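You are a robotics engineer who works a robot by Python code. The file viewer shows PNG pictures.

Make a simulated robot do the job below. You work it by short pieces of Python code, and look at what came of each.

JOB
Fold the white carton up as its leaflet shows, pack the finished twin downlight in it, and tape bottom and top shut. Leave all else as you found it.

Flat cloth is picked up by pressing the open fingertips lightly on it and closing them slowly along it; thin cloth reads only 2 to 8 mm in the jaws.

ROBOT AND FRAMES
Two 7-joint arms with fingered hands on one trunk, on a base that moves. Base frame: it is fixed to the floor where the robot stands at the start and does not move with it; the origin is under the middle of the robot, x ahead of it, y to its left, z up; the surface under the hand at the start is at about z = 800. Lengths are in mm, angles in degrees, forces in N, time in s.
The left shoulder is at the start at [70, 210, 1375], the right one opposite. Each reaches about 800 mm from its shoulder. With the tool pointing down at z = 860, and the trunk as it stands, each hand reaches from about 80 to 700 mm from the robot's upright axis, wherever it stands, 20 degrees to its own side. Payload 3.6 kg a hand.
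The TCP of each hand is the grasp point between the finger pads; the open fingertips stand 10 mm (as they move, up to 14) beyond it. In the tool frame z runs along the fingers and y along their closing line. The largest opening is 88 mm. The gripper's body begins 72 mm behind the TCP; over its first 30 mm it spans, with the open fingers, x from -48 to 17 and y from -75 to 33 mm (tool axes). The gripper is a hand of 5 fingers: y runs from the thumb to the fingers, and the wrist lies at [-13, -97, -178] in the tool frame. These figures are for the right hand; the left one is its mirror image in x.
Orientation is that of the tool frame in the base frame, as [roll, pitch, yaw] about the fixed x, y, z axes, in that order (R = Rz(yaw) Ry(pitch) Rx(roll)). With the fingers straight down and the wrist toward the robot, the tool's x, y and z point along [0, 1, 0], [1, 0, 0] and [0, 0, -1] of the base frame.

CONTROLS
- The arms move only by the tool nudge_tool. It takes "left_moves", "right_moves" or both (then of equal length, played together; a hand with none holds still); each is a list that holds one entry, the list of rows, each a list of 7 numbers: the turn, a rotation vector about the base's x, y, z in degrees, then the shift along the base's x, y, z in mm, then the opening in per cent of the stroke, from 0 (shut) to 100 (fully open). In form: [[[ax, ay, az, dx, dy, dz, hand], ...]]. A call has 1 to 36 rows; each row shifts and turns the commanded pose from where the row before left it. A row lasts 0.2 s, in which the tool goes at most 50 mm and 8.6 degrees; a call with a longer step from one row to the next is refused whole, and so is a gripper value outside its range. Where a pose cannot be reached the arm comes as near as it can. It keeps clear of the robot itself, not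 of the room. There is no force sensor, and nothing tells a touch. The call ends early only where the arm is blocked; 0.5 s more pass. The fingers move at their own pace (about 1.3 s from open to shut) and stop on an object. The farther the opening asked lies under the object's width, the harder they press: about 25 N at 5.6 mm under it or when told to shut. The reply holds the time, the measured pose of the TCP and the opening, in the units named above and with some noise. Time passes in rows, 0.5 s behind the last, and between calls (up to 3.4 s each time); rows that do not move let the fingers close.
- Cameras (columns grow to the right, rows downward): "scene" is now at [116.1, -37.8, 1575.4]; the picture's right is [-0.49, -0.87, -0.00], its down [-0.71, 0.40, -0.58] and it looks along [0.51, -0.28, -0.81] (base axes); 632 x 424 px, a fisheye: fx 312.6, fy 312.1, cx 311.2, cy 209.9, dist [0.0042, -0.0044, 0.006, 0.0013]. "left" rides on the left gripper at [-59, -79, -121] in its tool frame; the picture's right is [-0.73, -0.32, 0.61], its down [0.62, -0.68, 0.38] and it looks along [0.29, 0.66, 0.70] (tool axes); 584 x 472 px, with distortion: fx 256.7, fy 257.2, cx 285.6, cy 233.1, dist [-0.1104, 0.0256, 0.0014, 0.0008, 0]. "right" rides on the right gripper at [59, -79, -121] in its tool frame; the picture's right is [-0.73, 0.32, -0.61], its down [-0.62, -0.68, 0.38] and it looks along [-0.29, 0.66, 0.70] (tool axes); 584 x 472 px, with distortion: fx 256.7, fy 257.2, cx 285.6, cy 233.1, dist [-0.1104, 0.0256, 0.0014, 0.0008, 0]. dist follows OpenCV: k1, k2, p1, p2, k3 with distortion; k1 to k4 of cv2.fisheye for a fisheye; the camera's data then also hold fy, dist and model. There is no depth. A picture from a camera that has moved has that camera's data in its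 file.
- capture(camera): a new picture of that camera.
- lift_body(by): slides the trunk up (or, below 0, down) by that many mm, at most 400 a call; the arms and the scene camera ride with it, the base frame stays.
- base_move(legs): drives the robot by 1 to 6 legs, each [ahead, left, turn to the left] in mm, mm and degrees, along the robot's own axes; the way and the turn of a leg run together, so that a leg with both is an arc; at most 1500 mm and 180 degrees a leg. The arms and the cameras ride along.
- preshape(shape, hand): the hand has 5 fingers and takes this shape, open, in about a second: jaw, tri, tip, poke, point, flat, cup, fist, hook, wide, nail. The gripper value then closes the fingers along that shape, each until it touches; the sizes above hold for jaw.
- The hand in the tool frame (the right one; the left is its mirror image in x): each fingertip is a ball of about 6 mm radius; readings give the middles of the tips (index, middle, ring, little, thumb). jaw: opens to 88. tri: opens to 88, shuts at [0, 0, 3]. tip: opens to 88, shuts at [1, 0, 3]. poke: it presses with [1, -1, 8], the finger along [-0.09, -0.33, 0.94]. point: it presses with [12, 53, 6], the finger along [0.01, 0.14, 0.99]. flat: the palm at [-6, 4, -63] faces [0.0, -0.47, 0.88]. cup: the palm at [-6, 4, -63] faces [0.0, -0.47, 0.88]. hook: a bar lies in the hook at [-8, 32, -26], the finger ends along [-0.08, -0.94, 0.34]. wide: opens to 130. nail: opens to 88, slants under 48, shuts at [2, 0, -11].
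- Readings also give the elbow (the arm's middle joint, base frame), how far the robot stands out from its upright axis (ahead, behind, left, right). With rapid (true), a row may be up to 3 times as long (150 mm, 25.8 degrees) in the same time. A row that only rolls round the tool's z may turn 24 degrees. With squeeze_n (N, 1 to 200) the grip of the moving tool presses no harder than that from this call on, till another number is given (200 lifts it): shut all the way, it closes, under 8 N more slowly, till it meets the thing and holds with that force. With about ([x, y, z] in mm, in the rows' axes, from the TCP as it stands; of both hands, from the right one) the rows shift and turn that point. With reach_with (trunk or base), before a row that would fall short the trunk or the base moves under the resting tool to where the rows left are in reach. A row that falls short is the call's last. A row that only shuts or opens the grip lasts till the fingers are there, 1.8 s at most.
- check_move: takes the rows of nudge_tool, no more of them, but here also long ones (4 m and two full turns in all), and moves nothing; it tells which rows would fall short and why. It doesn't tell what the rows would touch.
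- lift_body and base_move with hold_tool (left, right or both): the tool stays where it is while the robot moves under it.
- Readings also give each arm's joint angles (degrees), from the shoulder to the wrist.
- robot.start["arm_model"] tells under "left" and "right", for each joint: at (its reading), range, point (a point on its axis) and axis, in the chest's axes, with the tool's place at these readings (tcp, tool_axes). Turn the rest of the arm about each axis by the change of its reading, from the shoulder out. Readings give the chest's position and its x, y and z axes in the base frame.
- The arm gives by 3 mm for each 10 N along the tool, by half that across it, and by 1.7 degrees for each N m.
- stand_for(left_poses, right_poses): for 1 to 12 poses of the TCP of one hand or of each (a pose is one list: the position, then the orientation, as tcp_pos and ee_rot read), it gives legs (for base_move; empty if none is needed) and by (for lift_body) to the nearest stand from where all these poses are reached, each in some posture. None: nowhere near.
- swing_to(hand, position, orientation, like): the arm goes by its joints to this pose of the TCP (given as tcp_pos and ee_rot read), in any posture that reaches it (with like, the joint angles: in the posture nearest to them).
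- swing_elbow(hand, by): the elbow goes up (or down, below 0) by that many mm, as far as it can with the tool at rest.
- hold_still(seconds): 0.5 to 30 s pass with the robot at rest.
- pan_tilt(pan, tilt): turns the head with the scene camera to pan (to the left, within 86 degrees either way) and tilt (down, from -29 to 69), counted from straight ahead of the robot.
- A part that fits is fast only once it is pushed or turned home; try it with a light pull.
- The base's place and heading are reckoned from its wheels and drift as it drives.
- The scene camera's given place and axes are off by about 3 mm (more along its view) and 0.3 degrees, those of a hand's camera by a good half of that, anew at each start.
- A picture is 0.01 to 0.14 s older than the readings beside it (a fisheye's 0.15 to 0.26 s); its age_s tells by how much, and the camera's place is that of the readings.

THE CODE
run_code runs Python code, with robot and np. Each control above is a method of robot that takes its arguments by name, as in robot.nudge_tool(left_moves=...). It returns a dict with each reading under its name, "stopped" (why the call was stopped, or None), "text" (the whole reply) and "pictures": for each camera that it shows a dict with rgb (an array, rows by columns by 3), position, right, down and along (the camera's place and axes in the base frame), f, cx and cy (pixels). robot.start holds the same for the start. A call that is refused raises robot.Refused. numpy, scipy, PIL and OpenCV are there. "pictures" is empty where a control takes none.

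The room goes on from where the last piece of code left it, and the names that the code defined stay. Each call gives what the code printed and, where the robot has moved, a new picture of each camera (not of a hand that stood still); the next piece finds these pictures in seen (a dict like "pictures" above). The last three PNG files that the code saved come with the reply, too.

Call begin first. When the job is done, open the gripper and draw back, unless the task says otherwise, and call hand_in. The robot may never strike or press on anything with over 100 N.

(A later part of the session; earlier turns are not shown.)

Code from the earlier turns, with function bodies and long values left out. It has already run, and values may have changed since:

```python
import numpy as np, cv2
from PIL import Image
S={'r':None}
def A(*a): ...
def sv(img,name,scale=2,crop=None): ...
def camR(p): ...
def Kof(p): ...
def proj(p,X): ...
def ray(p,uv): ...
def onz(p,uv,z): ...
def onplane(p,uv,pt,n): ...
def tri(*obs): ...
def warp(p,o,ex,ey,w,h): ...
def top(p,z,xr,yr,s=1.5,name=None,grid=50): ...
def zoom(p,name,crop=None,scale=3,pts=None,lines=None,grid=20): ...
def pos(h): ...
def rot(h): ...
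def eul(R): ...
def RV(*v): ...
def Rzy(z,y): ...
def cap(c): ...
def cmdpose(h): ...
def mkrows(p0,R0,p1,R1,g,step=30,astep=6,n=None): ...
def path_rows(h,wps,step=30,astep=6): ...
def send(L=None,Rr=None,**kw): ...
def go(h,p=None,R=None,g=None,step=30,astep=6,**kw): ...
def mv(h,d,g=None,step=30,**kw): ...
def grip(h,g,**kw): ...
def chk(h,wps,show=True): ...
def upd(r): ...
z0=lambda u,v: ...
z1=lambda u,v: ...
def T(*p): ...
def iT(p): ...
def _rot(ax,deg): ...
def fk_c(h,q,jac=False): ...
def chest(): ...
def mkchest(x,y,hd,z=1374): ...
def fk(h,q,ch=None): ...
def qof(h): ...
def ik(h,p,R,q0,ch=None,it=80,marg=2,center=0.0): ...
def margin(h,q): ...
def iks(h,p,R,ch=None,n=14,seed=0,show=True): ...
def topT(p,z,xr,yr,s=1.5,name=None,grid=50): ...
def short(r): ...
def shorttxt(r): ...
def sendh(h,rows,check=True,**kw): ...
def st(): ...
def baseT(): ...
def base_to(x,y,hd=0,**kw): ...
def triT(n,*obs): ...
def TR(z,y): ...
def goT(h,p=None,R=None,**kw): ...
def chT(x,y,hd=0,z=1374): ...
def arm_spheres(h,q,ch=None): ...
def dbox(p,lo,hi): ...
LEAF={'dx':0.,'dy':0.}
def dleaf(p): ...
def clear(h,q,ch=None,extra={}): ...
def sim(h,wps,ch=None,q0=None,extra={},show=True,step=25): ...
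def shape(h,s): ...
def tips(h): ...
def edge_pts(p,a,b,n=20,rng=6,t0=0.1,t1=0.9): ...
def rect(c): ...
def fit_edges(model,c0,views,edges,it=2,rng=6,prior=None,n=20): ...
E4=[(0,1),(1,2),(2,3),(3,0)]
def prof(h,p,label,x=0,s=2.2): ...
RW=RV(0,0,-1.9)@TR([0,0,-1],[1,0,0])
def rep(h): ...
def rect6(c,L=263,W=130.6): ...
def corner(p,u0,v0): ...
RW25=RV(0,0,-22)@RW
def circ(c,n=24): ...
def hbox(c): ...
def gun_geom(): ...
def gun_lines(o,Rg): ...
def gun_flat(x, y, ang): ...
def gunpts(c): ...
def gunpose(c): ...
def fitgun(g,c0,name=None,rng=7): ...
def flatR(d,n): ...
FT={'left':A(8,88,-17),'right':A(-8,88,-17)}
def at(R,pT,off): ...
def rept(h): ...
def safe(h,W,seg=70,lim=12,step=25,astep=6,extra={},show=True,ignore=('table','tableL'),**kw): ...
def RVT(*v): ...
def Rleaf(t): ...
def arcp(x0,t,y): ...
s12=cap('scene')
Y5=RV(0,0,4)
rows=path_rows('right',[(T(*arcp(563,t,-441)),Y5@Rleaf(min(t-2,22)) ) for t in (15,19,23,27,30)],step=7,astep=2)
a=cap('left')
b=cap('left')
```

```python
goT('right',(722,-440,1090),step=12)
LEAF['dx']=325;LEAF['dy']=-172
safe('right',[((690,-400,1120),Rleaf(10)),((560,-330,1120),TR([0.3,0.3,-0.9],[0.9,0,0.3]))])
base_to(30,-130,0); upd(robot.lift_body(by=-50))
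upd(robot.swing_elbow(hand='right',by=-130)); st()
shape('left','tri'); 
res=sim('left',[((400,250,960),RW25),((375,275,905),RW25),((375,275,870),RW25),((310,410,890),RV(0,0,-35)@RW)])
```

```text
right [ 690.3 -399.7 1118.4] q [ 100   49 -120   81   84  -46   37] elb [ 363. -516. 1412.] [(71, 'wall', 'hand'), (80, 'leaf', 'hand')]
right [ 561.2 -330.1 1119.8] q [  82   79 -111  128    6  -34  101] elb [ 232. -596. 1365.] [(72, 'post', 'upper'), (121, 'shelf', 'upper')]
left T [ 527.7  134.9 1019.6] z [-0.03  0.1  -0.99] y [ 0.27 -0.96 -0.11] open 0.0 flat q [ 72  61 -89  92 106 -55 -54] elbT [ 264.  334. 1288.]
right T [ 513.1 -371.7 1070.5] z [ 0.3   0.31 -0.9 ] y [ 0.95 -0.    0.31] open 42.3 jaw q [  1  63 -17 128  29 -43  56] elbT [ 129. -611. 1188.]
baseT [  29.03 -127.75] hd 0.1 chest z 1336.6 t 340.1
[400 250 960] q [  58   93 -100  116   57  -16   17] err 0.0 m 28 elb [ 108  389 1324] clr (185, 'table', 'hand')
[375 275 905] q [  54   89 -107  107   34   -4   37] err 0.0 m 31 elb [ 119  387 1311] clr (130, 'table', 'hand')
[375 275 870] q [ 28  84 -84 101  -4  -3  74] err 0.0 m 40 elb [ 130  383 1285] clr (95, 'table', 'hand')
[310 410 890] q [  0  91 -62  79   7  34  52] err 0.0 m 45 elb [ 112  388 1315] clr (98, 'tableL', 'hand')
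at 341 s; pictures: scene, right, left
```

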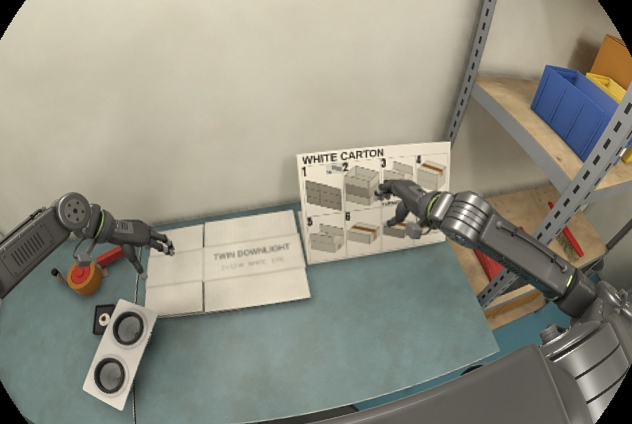

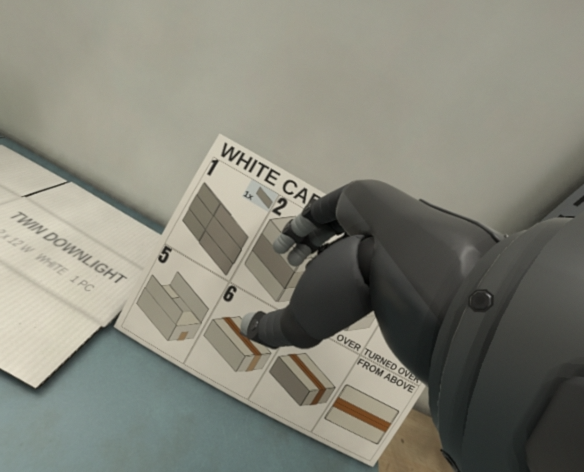

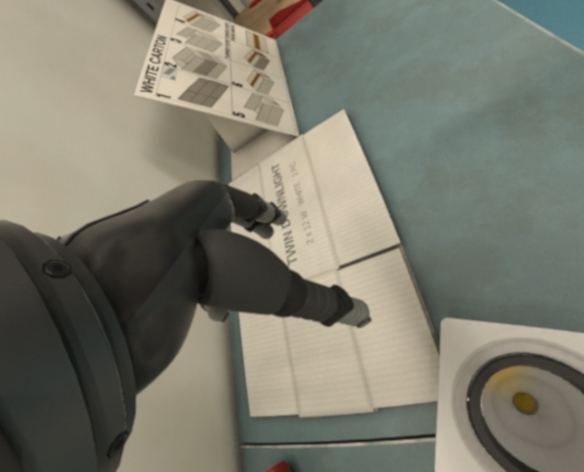

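```python
goT('left',(430,220,980),RW25,g=85)
upd(robot.swing_elbow(hand='left',by=-150)); st()
res=sim('left',[((375,275,905),RW25),((375,275,870),RW25),((310,410,890),RV(0,0,-30)@RW)])
d4=cap('left')
c=fit_edges(rect6,(375,275,874.6,-24,0,0),[d4],[[(0,1),(1,2),(3,0)]],prior=A(0,0,5,0,5,5),rng=10,it=3)
P_=[T(*p) for p in rect6(c)];zoom(d4,'a.png',None,2,lines=[(P_[i],P_[j]) for i,j in E4])
```

```text
left T [428.4 218.3 980.4] z [ 0.   -0.01 -1.  ] y [ 0.91 -0.41  0.01] open 75.5 tri q [-24  57   9 118  60 -53  -7] elbT [  59.  341. 1176.]
right T [ 513.2 -370.  1070.8] z [ 0.3   0.31 -0.9 ] y [ 0.95 -0.    0.32] open 42.3 jaw q [  1  63 -17 128  29 -43  56] elbT [ 131. -608. 1187.]
baseT [  29.24 -127.8 ] hd 0.1 chest z 1336.0 t 346.0
[375 275 905] q [-37  54  14 107  69 -40 -27] err 0.0 m 28 elb [  14  333 1177] clr (130, 'table', 'hand')
[375 275 870] q [-32  52   7 101  70 -37 -31] err 0.0 m 32 elb [  22  324 1161] clr (95, 'table', 'hand')
[310 410 890] q [-41  54  26  81 105 -52 -77] err 0.0 m 24 elb [   5  338 1191] clr (98, 'tableL', 'hand')
fit [368.  279.  874.6 -22.9  -0.    0. ] med res 0.04 47
at 346 s; pictures: scene, left, a.png
```

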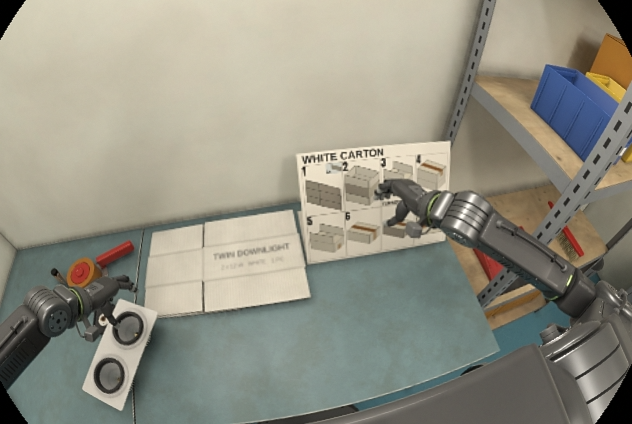

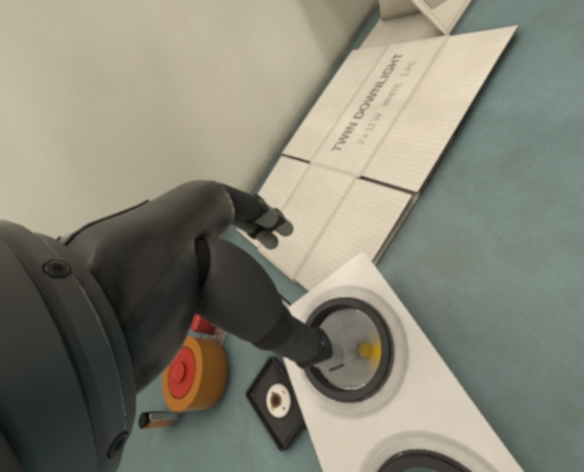

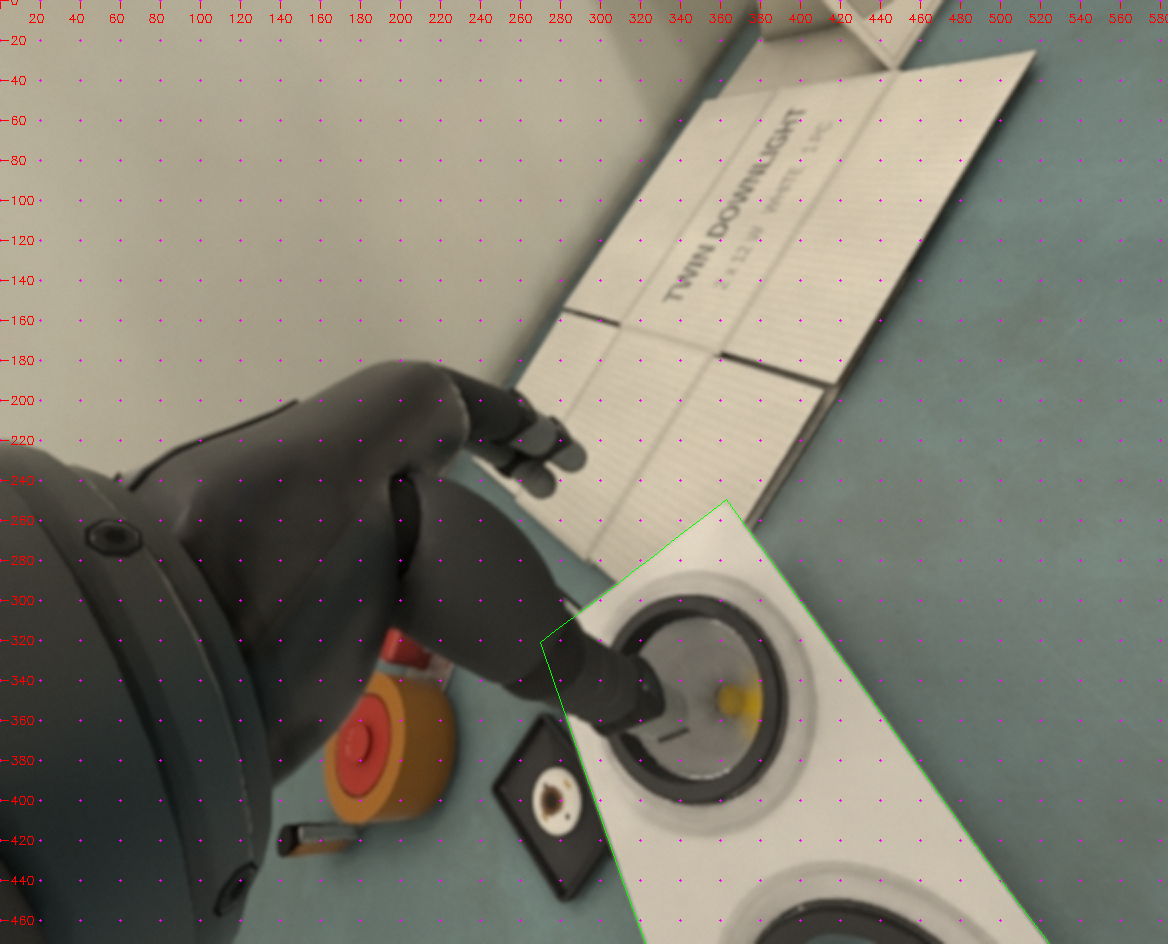

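```python
def Rdown(yaw): return RV(0,0,yaw)@TR([0,0,-1],[1,0,0])
goT('left',(369,279,905),Rdown(-22.9)); goT('left',(369,279,890),Rdown(-22.9),step=8); goT('left',(369,279,868.5),Rdown(-22.9),step=6); rep('left')
grip('left',0); upd(robot.hold_still(seconds=2)); rep('left'); a=cap('left')
mv('left',(0,0,6),step=2); mv('left',(0,0,14),step=4); rep('left'); b=cap('left')
print([corner(p,298,122) for p in (a,b)])
```

```text
[370.  277.6 868.8] op 76.1 tips [[-7.3, 43.8, 2.7], [6.4, 45.2, 2.7], [20.9, -6.2, -46.9], [-0.5, -44.2, 2.6]]
[369.3 277.9 869.8] op 50.6 tips [[-6.6, 42.5, 2.5], [6.8, 42.9, 3.3], [21.2, -4.4, -54.6], [0.4, -28.3, 2.2]]
[369.1 277.5 889.2] op 49.9 tips [[-6.5, 41.1, 3.5], [7.2, 41.7, 2.8], [21.2, -4.4, -54.6], [-0.2, -27.1, 3.5]]
[(np.float64(294.5), np.int64(114)), (np.float64(295.5), np.int64(117))]
at 356 s; pictures: scene, left
```

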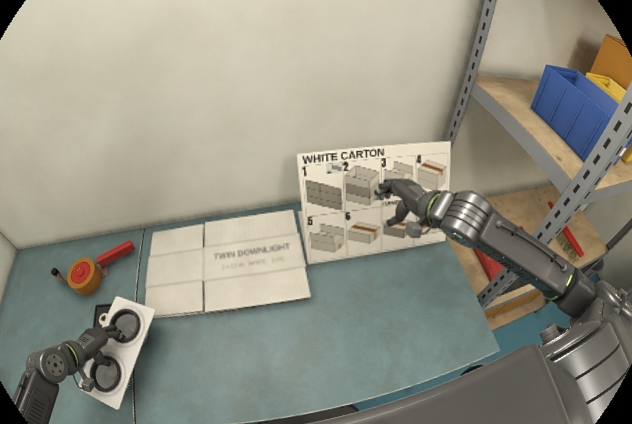

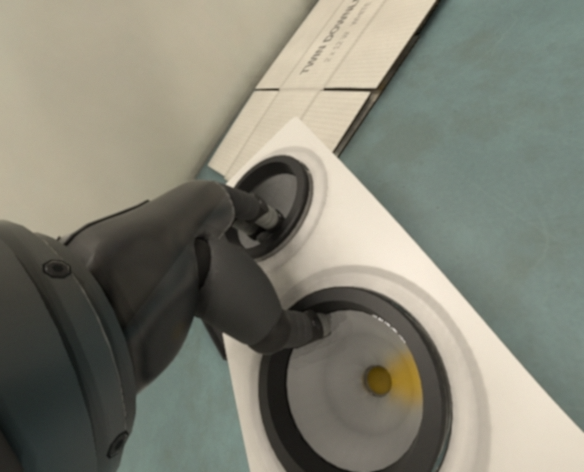

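```python
safe('left',[((330,340,889),Rdown(-27)),((300,412,889),Rdown(-32))],step=14,seg=120); rep('left'); print(corner(cap('left'),298,122))
mv('left',(0,0,-14),step=5); mv('left',(0,0,-5),step=2); rep('left')
grip('left',88); rep('left'); mv('left',(0,0,45),step=10)
d5=cap('left')
cDL=fit_edges(rect6,(305,409,874.6,-32,0,0),[d5],[[(0,1),(1,2),(3,0),(2,3)]],prior=A(0,0,5,0,5,5),rng=10,it=3)
```

```text
left [330.3 340.5 888. ] q [-45  52  23  97  91 -42 -56] elb [ -12.  331. 1185.] [(113, 'tableL', 'hand'), (128, 'table', 'hand')]
left [301.2 412.8 890.1] q [-42  52  29  82 103 -54 -78] elb [  -1.  331. 1188.] [(114, 'tableL', 'hand'), (169, 'table', 'hand')]
[301.2 412.8 890.1] op 49.9 tips [[-6.5, 41.1, 3.5], [7.9, 42.1, 3.2], [21.2, -4.4, -54.6], [-0.2, -27.1, 3.5]]
(np.float64(294.0), np.int64(107))
[300.1 411.7 872.4] op 49.9 tips [[-6.5, 41.1, 3.5], [7.9, 42.1, 3.2], [21.2, -4.4, -54.6], [-0.2, -27.1, 3.5]]
[300.7 411.7 871.7] op 78.7 tips [[-6.5, 48.6, 3.5], [7.0, 49.3, 2.8], [21.6, -6.6, -47.2], [-0.4, -44.8, 2.7]]
fit [306.5 408.7 874.6 -31.6   0.    0. ] med res 0.02 48
at 365 s; pictures: scene, left
```

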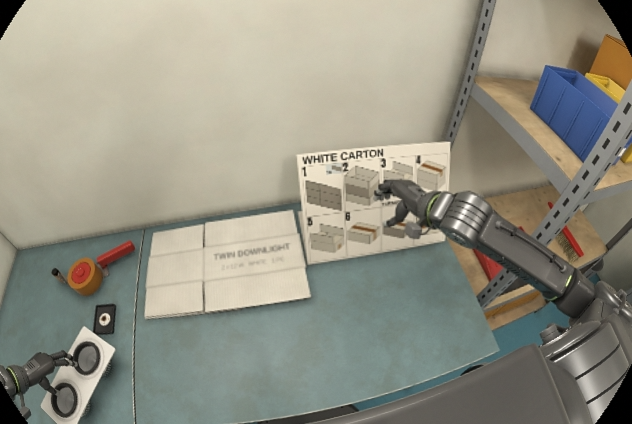

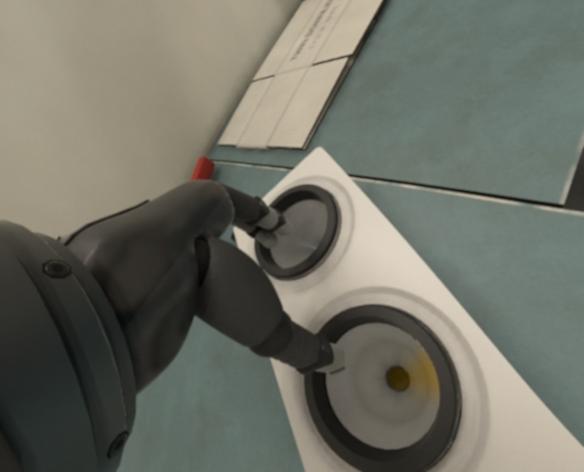

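```python
goT('left',(420,250,1020),Rdown(-15)); mv('right',T(-50,0,30))
base_to(85,-130,0); upd(robot.lift_body(by=-60)); shape('left','flat'); upd(robot.pan_tilt(pan=8,tilt=58)); st()
fl=FT['left']
RH=flatR([0.72,-0.12,-0.68],[-0.5,0,-1])
print(np.round(iT(np.array(S['r']['left_fingertips'])@RH.T),1))
res=sim('left',[(at(RH,(740,10,880),fl),RH),(at(RH,(789,10,808),fl),RH),(at(RH,(560,-10,808),fl),RH)])
safe('left',[(at(RH,(740,10,880),fl),RH)])
c1=cap('left'); topT(c1,810,(600,830),(-260,200),3,'a.png',grid=20)
```

```text
left T [474.7 249.5 959.4] z [-0.  0. -1.] y [ 0.97 -0.26 -0.  ] open 0.0 flat q [-37  65  23 122  61 -50   6] elbT [ 102.  361. 1164.]
right T [ 519.2 -372.  1041.2] z [ 0.3   0.31 -0.9 ] y [0.95 0.   0.32] open 42.3 jaw q [-17  71  -1 139  26 -44  66] elbT [ 154. -630. 1172.]
baseT [  86.5  -136.27] hd 0.1 chest z 1278.3 t 373.4
[[ 78.2 -18.1  -3.3]
 [ 90.2  -2.3  -8.1]
 [ 87.4  18.4  -3. ]
 [ 74.3  38.3   9.8]
 [ 50.6 -38.5  28.6]]
[650  12 887] q [ 37  22 -39  80  32 -78  26] err 0.0 m 3 elb [ 348  178 1060] clr (103, 'wall', 'hand')
[699  12 815] q [ 44  12 -41  48  32 -60  15] err 0.0 m 7 elb [ 382  124 1076] clr (33, 'table', 'hand')
[470  -8 815] q [  9  32 -43 111  17 -76  43] err 0.0 m 5 elb [ 217  226 1014] clr (33, 'table', 'hand')
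left [648.8  12.  887.8] q [ 44  29 -54  82  41 -72  34] elb [ 362.  209. 1091.] [(106, 'table', 'hand'), (106, 'wall', 'hand')]
at 380 s; pictures: scene, right, left, a.png
```

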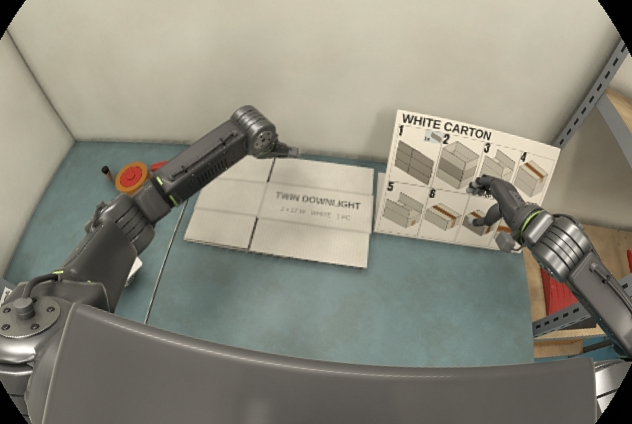

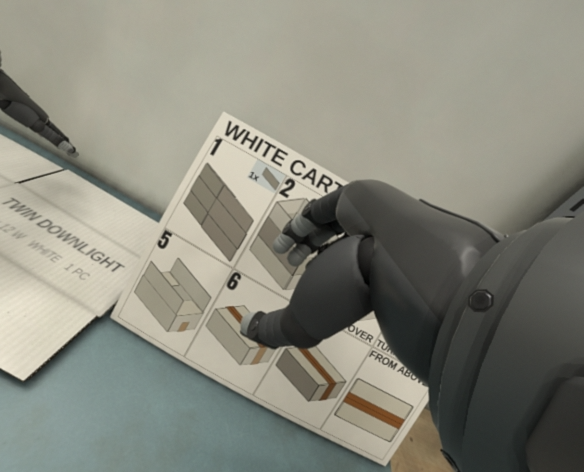

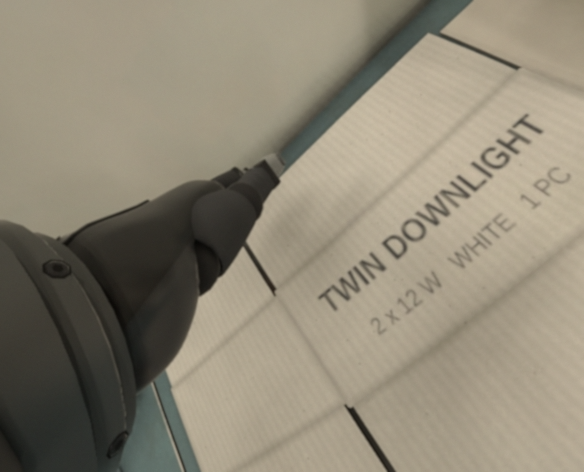

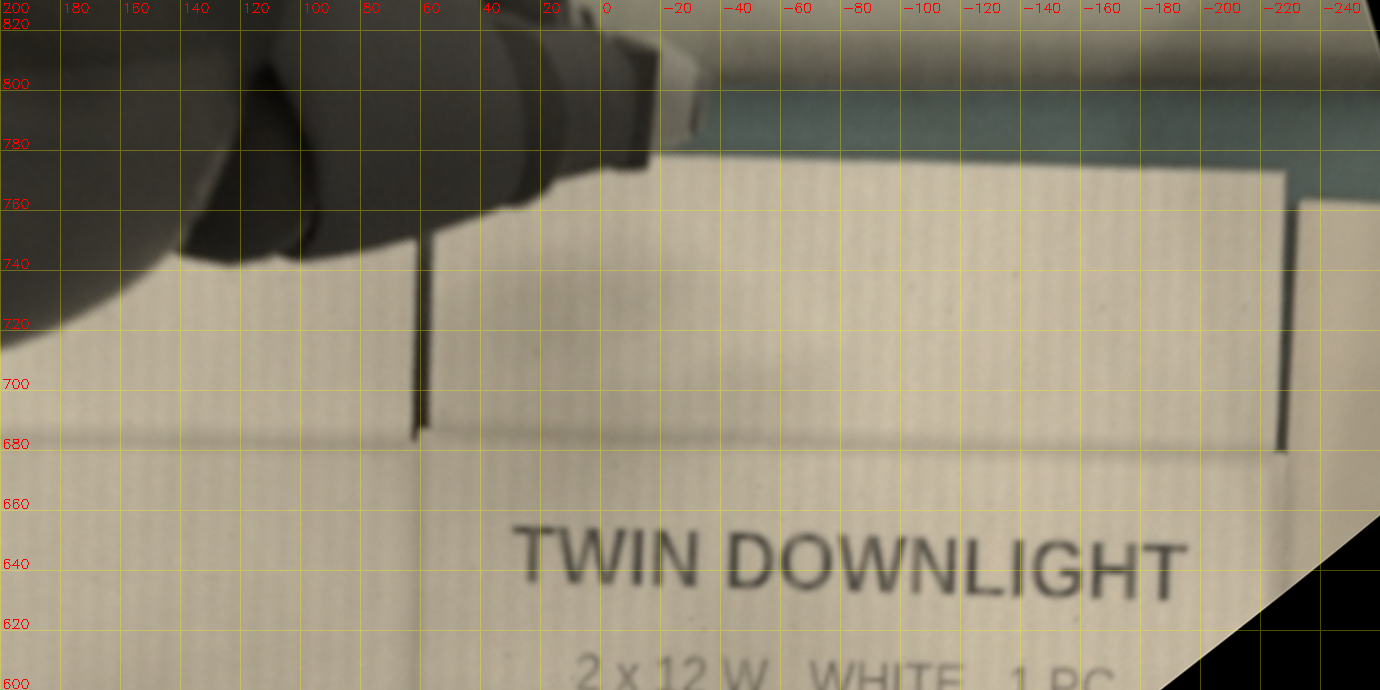

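```python
RH=flatR([0.65,-0.05,-0.76],[-0.7,0,-0.6])
print(np.round(iT(np.array(S['r']['left_fingertips'])@RH.T),1))
safe('left',[(at(RH,(790,8,840),fl),RH),(at(RH,(792,8,808.5),fl),RH)],step=8,lim=5); print(tips('left')[:3])
safe('left',[(at(RH,(700,14,808.5),fl),RH)],step=12,lim=5); print(tips('left')[:3])
s10=cap('scene'); topT(s10,808,(180,830),(-720,420),1.35,'a.png')
```

```text
[[ 82.6 -12.6  -9.2]
 [ 88.7   4.7 -17.9]
 [ 84.9  25.  -11.9]
 [ 70.9  43.3   3.1]
 [ 58.  -35.8  20.1]]
left pos err [3.   0.01 0.33]
left [704.6   4.2 856.9] q [ 54  14 -54  49  43 -68  26] elb [ 410.  131. 1112.] [(47, 'wall', 'hand'), (72, 'table', 'hand')]
left [702.7   4.4 823.3] q [ 53  11 -54  41  43 -63  22] elb [ 410.  113. 1103.] [(40, 'table', 'hand'), (48, 'wall', 'hand')]
[[785.28  -8.06 813.87]
 [791.3    9.34 805.09]
 [787.49  29.61 811.12]]
left [611.6   9.4 825.5] q [ 40  27 -57  78  39 -72  39] elb [ 350.  198. 1068.] [(41, 'table', 'hand'), (139, 'wall', 'hand')]
[[694.07  -3.54 815.89]
 [700.2   13.86 807.16]
 [696.55  34.13 813.27]]
at 387 s; pictures: scene, left, a.png
```

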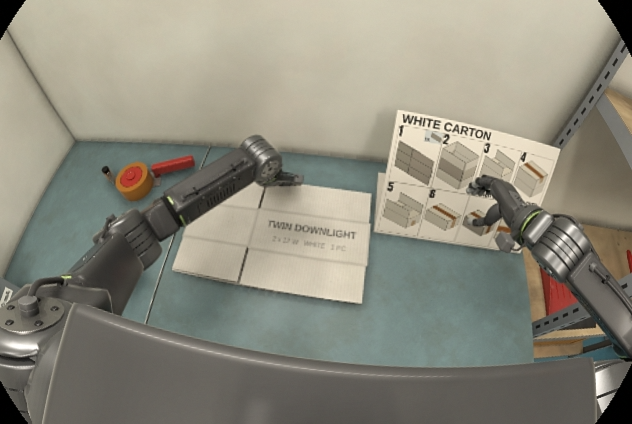

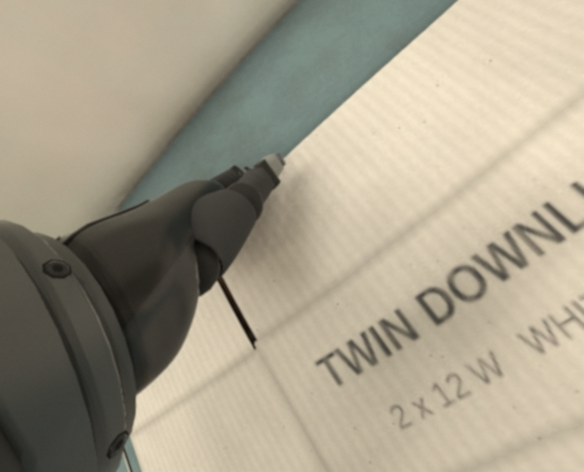

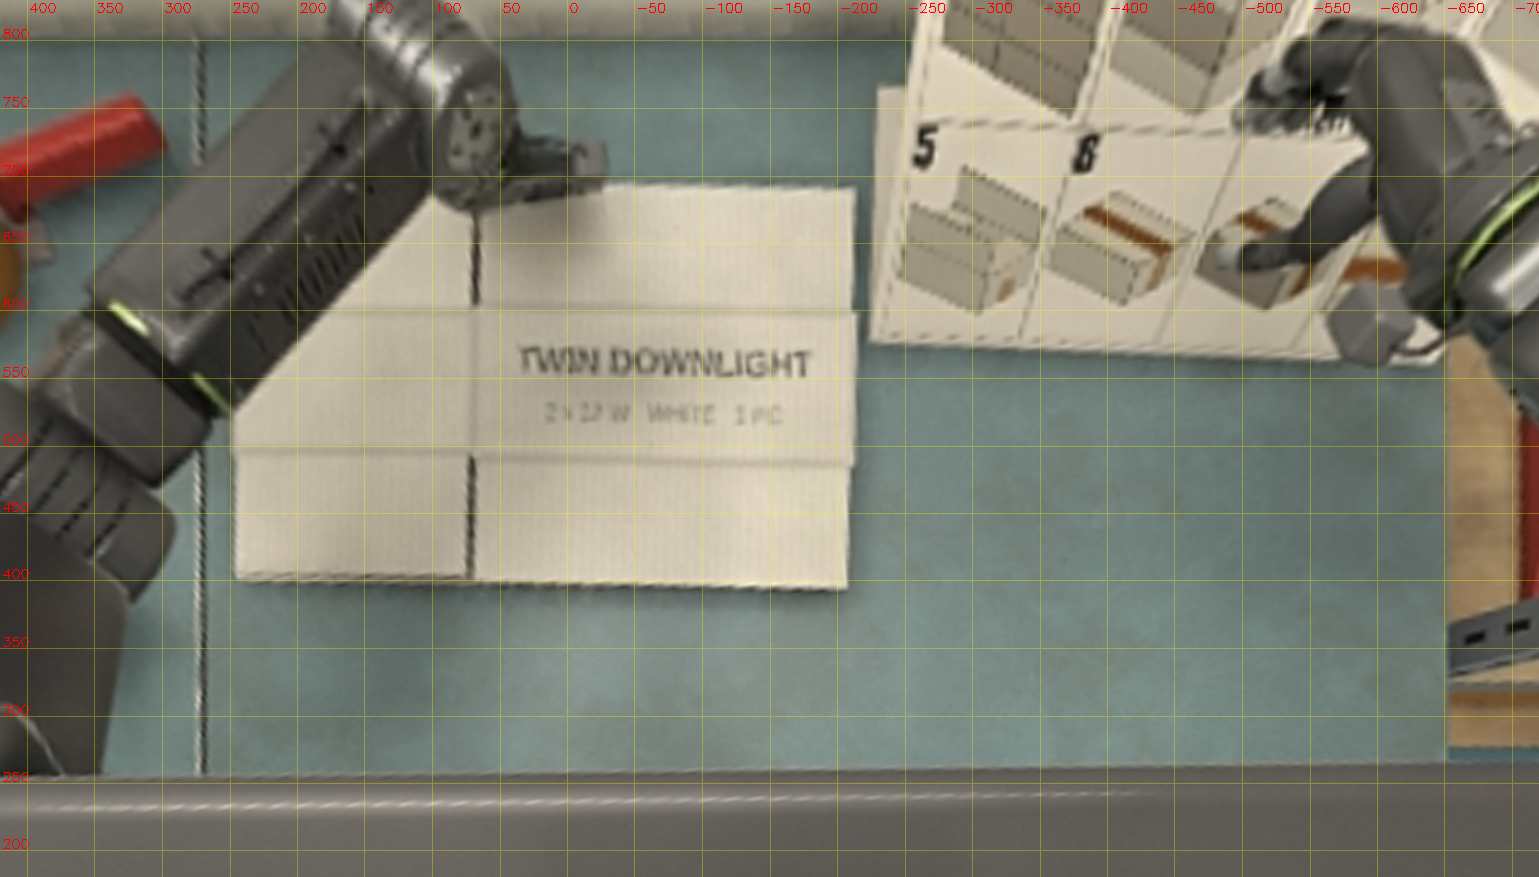

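```python
upd(robot.base_move(legs=[[-150,0,0]])); print(tips('left')[:3])
mv('left',T(12,0,40),step=12); st()
RQ=flatR([0.3,-0.35,-0.89],[0,-1,0]); print(np.round(iT(np.array(S['r']['left_fingertips'])@RQ.T),1))
res=sim('left',[(at(RQ,(450,200,900),fl),RQ),(at(RQ,(400,270,860),fl),RQ),(at(RQ,(400,270,808),fl),RQ),(at(RQ,(400,95,808),fl),RQ)])
s10=cap('scene'); topT(s10,808,(180,830),(-720,420),1.35,'a.png')
```

```text
[[541.67  -2.79 814.74]
 [547.79  14.6  806.01]
 [544.14  34.87 812.12]]
left T [471.9   9.8 866.1] z [-0.37 -0.02 -0.93] y [ 0.93 -0.05 -0.37] open 0.0 flat q [ 47  30 -61  81  45 -74  42] elbT [ 217.  208. 1095.]
right T [ 368.2 -374.  1040.9] z [ 0.3   0.31 -0.9 ] y [0.95 0.   0.32] open 42.3 jaw q [-18  71  -1 140  26 -44  66] elbT [   3. -633. 1173.]
baseT [ -62.9  -132.54] hd 0.1 chest z 1277.6 t 393.9
[[ 33.7  31.9 -70.1]
 [ 19.6  27.5 -84.1]
 [ -1.6  31.3 -83.6]
 [-24.9  38.1 -70.7]
 [ 46.4  45.1 -29.3]]
[430 172 983] q [ 20  56 -20  81 105 -73  77] err 0.0 m 4 elb [  89  327 1118] clr (86, 'table', 'hand')
[380 242 943] q [  9  60 -15  73 112 -75  62] err 0.0 m 6 elb [  54  341 1125] clr (102, 'tableL', 'hand')
[380 242 891] q [ 12  54 -18  63 109 -75  55] err 0.0 m 6 elb [  68  322 1100] clr (50, 'tableL', 'hand')
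[380  67 891] q [  8  49 -26  93  94 -56  82] err 0.0 m 10 elb [  56  302 1073] clr (50, 'table', 'hand')
at 394 s; pictures: scene, right, left, a.png
```

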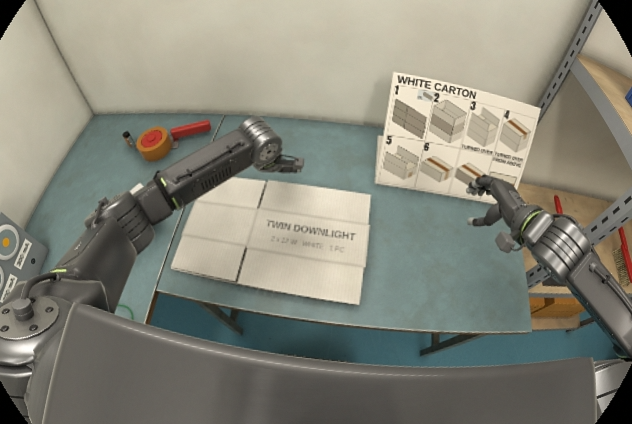

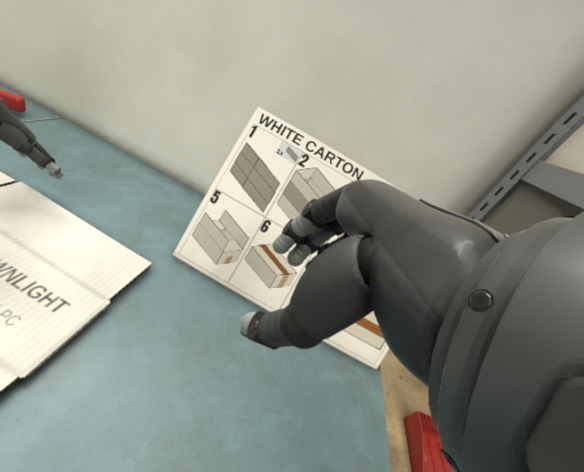

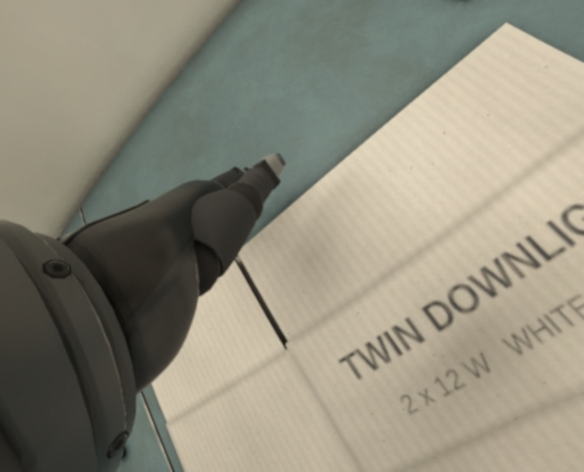

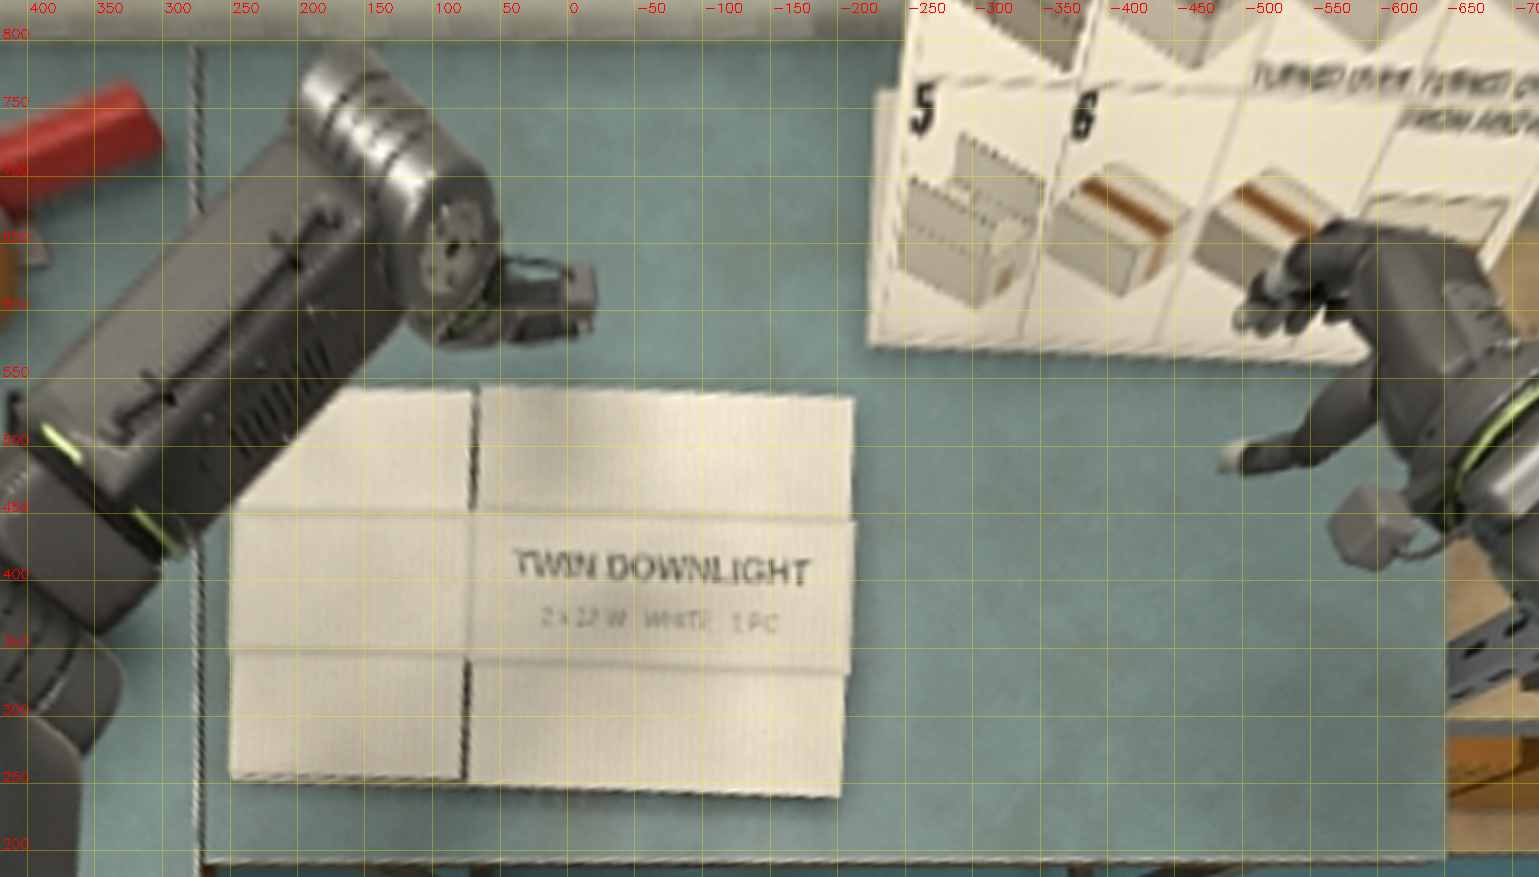

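```python
RQ0=flatR([0.28,0.15,-0.95],[0,-1,0]); off=iT(np.array(S['r']['left_fingertips'])@RQ0.T);print(np.round(off-off[1]+A(402,262,808),1))
RQ=flatR([0.28,-0.35,-0.89],[0,-1,0])
W=[(at(RQ0,(430,180,930),fl),RQ0),(at(RQ0,(402,261,900),fl),RQ0),(at(RQ0,(402,261,808),fl),RQ0),(at(RQ0,(402,200,808),fl),RQ0),(at(RQ,(402,98,808),fl),RQ)]
res=sim('left',W)
```

```text
[[416.4 261.6 822.4]
 [402.  262.  808. ]
 [380.6 261.8 810.1]
 [357.5 258.2 824.8]
 [430.  256.4 864.7]]
[421 114 990] q [ 25  59 -30 110  69 -76 120] err 0.0 m 2 elb [  98  333 1134] clr (88, 'table', 'hand')
[393 195 960] q [ 12  71 -24 105  79 -63 107] err 0.0 m 8 elb [  51  364 1173] clr (147, 'table', 'hand')
[393 195 868] q [ 10  61 -29  94  73 -56 100] err 0.0 m 19 elb [  55  341 1125] clr (55, 'table', 'hand')
[393 134 868] q [ 12  57 -33 101  63 -59 111] err 0.0 m 22 elb [  64  326 1105] clr (55, 'table', 'hand')
[384  70 892] q [  9  50 -28  91  96 -57  83] err 0.0 m 24 elb [  62  303 1075] clr (50, 'table', 'hand')
at 394 s; pictures: none, as the robot has not moved
```

```python
safe('left',W[:2],seg=90); safe('left',W[2:3],step=10); print(tips('left')[:3])
safe('left',W[3:],step=12); print(tips('left')[:3])
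upd(robot.pan_tilt(pan=0,tilt=55))
s10=cap('scene'); topT(s10,808,(180,830),(-720,420),1.35,'a.png')
```

```text
left [420.2 114.6 989. ] q [ 40  67 -51 110  74 -66 124] elb [ 107.  348. 1185.] [(177, 'table', 'hand'), (205, 'tableL', 'hand')]
left pos err [ 1.68 -4.02 -0.36]
left [395.2 191.3 959.9] q [ 31  78 -50 106  84 -54 109] elb [  64.  371. 1215.] [(147, 'table', 'hand'), (150, 'tableL', 'hand')]
left pos err [-0.16  2.89  0.82]
left [391.9 193.4 867.9] q [ 28  70 -57  95  81 -45 103] elb [  75.  357. 1175.] [(55, 'table', 'hand'), (61, 'tableL', 'hand')]
[[416.05 258.73 820.85]
 [401.95 259.19 806.85]
 [380.29 259.11 808.5 ]]
left [392.7 133.9 869.5] q [ 29  66 -58 101  69 -48 118] elb [  88.  346. 1152.] [(55, 'table', 'hand'), (95, 'tableL', 'hand')]
left pos err [1.27 2.59 1.19]
left [383.9  68.  890.3] q [ 21  59 -49  91 110 -45  79] elb [  84.  328. 1116.] [(50, 'table', 'hand'), (144, 'tableL', 'hand')]
[[416.27  99.08 819.23]
 [398.93  91.73 805.99]
 [381.49  98.17 807.47]]
at 409 s; pictures: scene, left, a.png
```

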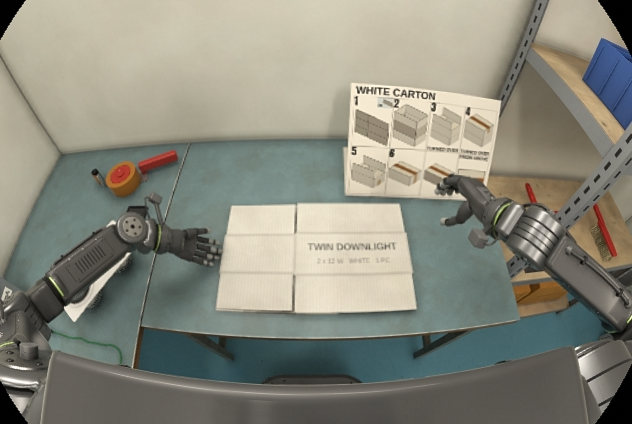

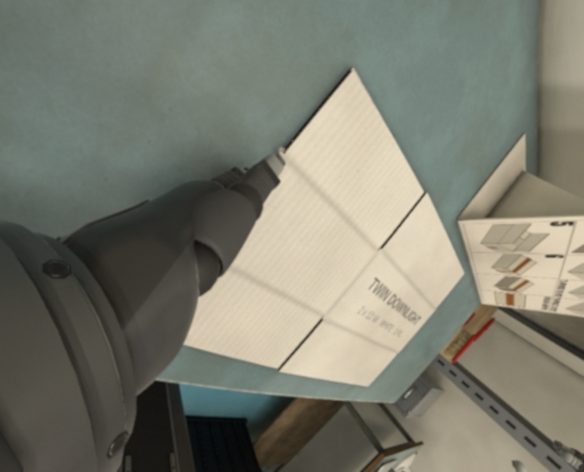

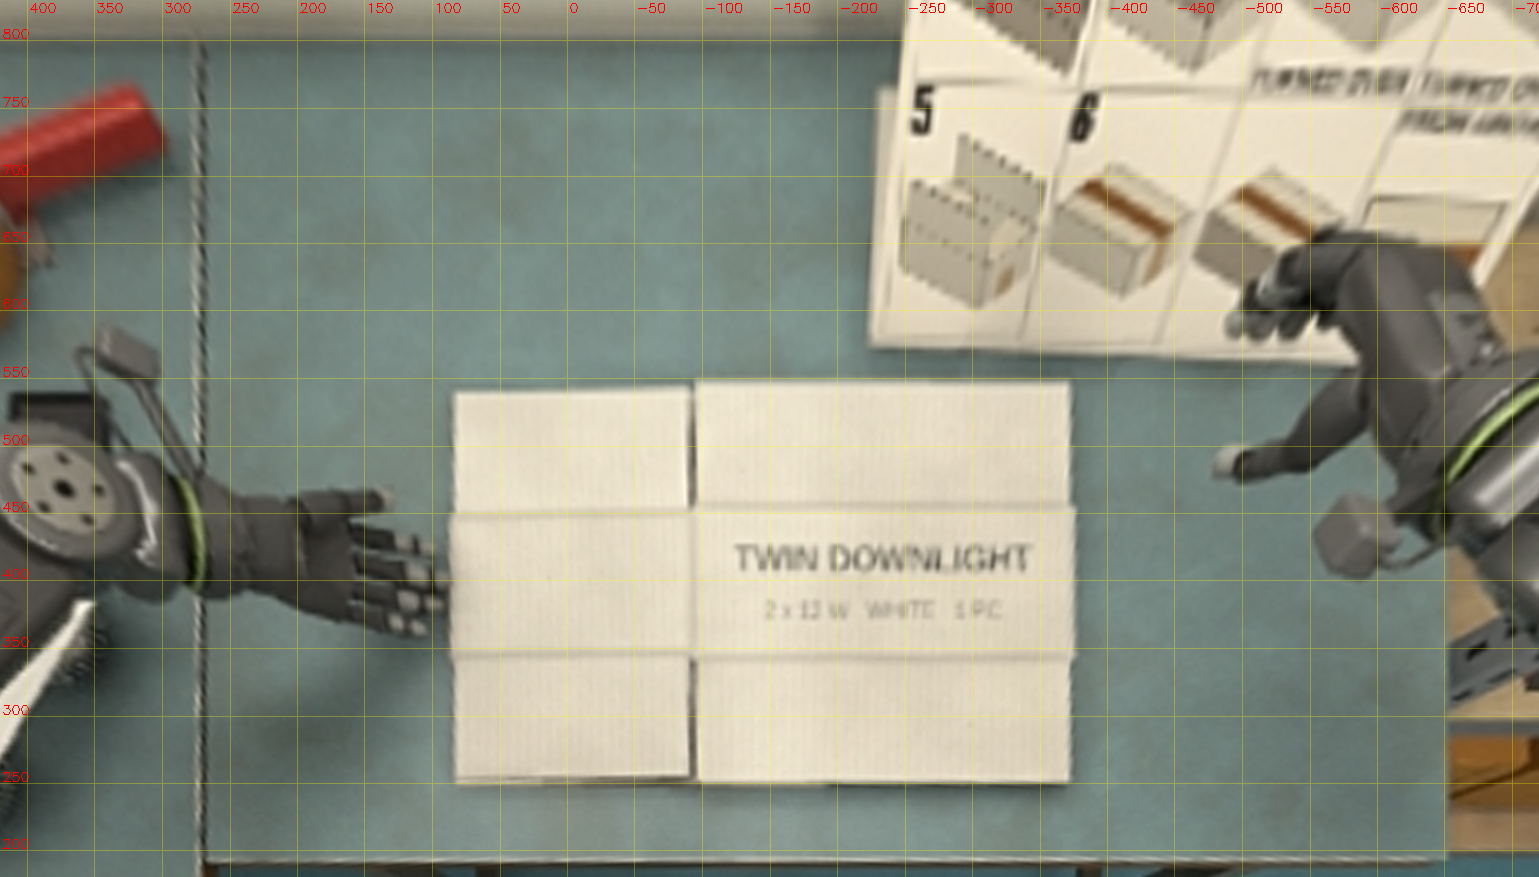

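```python
shape('right','flat'); fr=FT['right']
mv('left',(0,0,1.5))
RO=flatR([0.25,0.66,-0.71],[0,1,0.9]); off=iT(np.array(S['r']['right_fingertips'])@RO.T);print(np.round(off-off[1]+A(404,-390,808),1))
YH=-196;ZH=803
def arcO(phi,r,x=404): return (x,YH-r*np.cos(np.radians(phi)),ZH+r*np.sin(np.radians(phi)))
W=[(at(RO,(404,-400,900),fr),RO),(at(RO,(404,-392,808),fr),RO)]+[(at(RO,arcO(p,180),fr),RO) for p in (20,45,70,90,110)]
res=sim('right',W)
```

```text
[[ 420.9 -400.   817.8]
 [ 404.  -390.   808. ]
 [ 384.  -392.5  810.7]
 [ 361.7 -404.4  822.3]
 [ 433.8 -429.1  850.9]]
[ 394 -406  989] q [  7  55 -16  82 127 -71  75] err 0.0 m 6 elb [  56 -587 1098] clr (40, 'post', 'hand')
[ 394 -398  897] q [ 12  44 -21  64 123 -74  62] err 0.0 m 7 elb [  77 -548 1060] clr (36, 'table', 'hand')
[ 394 -371  954] q [  8  49 -19  82 123 -67  73] err 0.0 m 9 elb [  59 -569 1077] clr (55, 'table', 'hand')
[ 394 -329 1020] q [  8  54 -19  98 121 -59  87] err 0.0 m 16 elb [  57 -585 1096] clr (85, 'post', 'hand')
[ 394 -264 1061] q [ 14  53 -25 109 113 -52 103] err 0.0 m 24 elb [  76 -581 1097] clr (124, 'post', 'fore')
[ 394 -202 1072] q [ 20  49 -33 113 102 -47 115] err 0.0 m 31 elb [ 103 -561 1085] clr (167, 'post', 'fore')
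[ 394 -140 1061] q [ 25  41 -41 113  89 -43 124] err 0.0 m 31 elb [ 127 -528 1065] clr (192, 'post', 'fore')
at 411 s; pictures: scene, right
```

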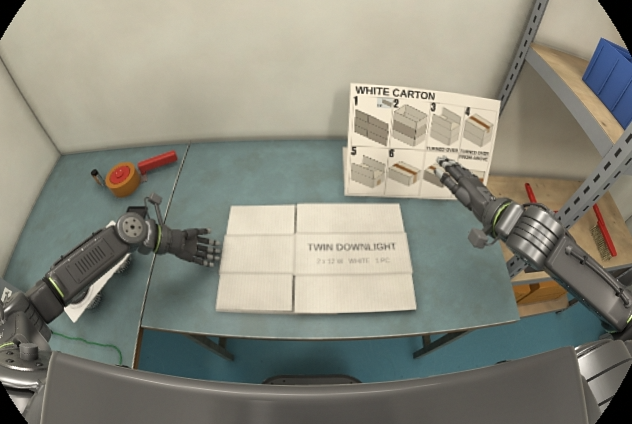

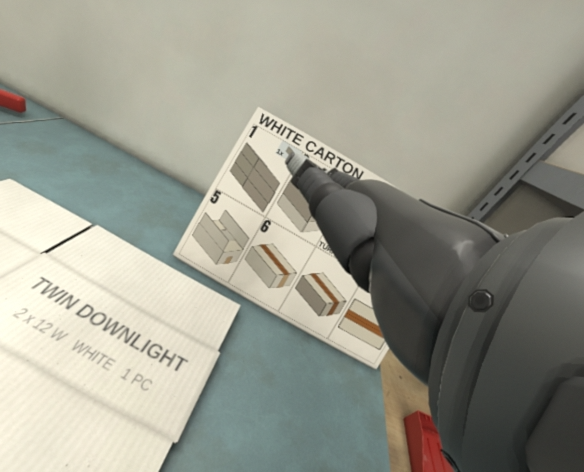

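```python
safe('right',W[:1],seg=90); safe('right',[(at(RO,(404,-395,830),fr),RO),(at(RO,(404,-395,809),fr),RO)],step=10); print(tips('right')[:3]); print(tips('left')[:3])
r6=cap('right'); zoom(r6,'a.png',(60,60,400,400),3.5,pts=[T(*t) for t in tips('right')])
topT(r6,810,(240,560),(-420,-60),3,'b.png',grid=20)
```

```text
right [ 394.7 -406.1  989. ] q [  6  54 -14  83 126 -71  75] elb [  53. -589. 1095.] [(41, 'post', 'hand'), (126, 'shelf', 'fore')]
right [ 393.3 -399.4  918.2] q [ 10  48 -21  70 125 -72  64] elb [  70. -565. 1070.] [(46, 'post', 'hand'), (59, 'table', 'hand')]
right [ 393.8 -402.4  899.1] q [ 11  45 -22  65 124 -73  62] elb [  73. -554. 1064.] [(39, 'table', 'hand'), (45, 'post', 'hand')]
[[ 419.92 -404.81  818.21]
 [ 403.06 -394.68  808.38]
 [ 383.09 -397.02  811.05]]
[[415.16  97.23 821.01]
 [399.84  93.43 806.94]
 [380.34  96.25 809.38]]
at 422 s; pictures: scene, right, a.png, b.png
```

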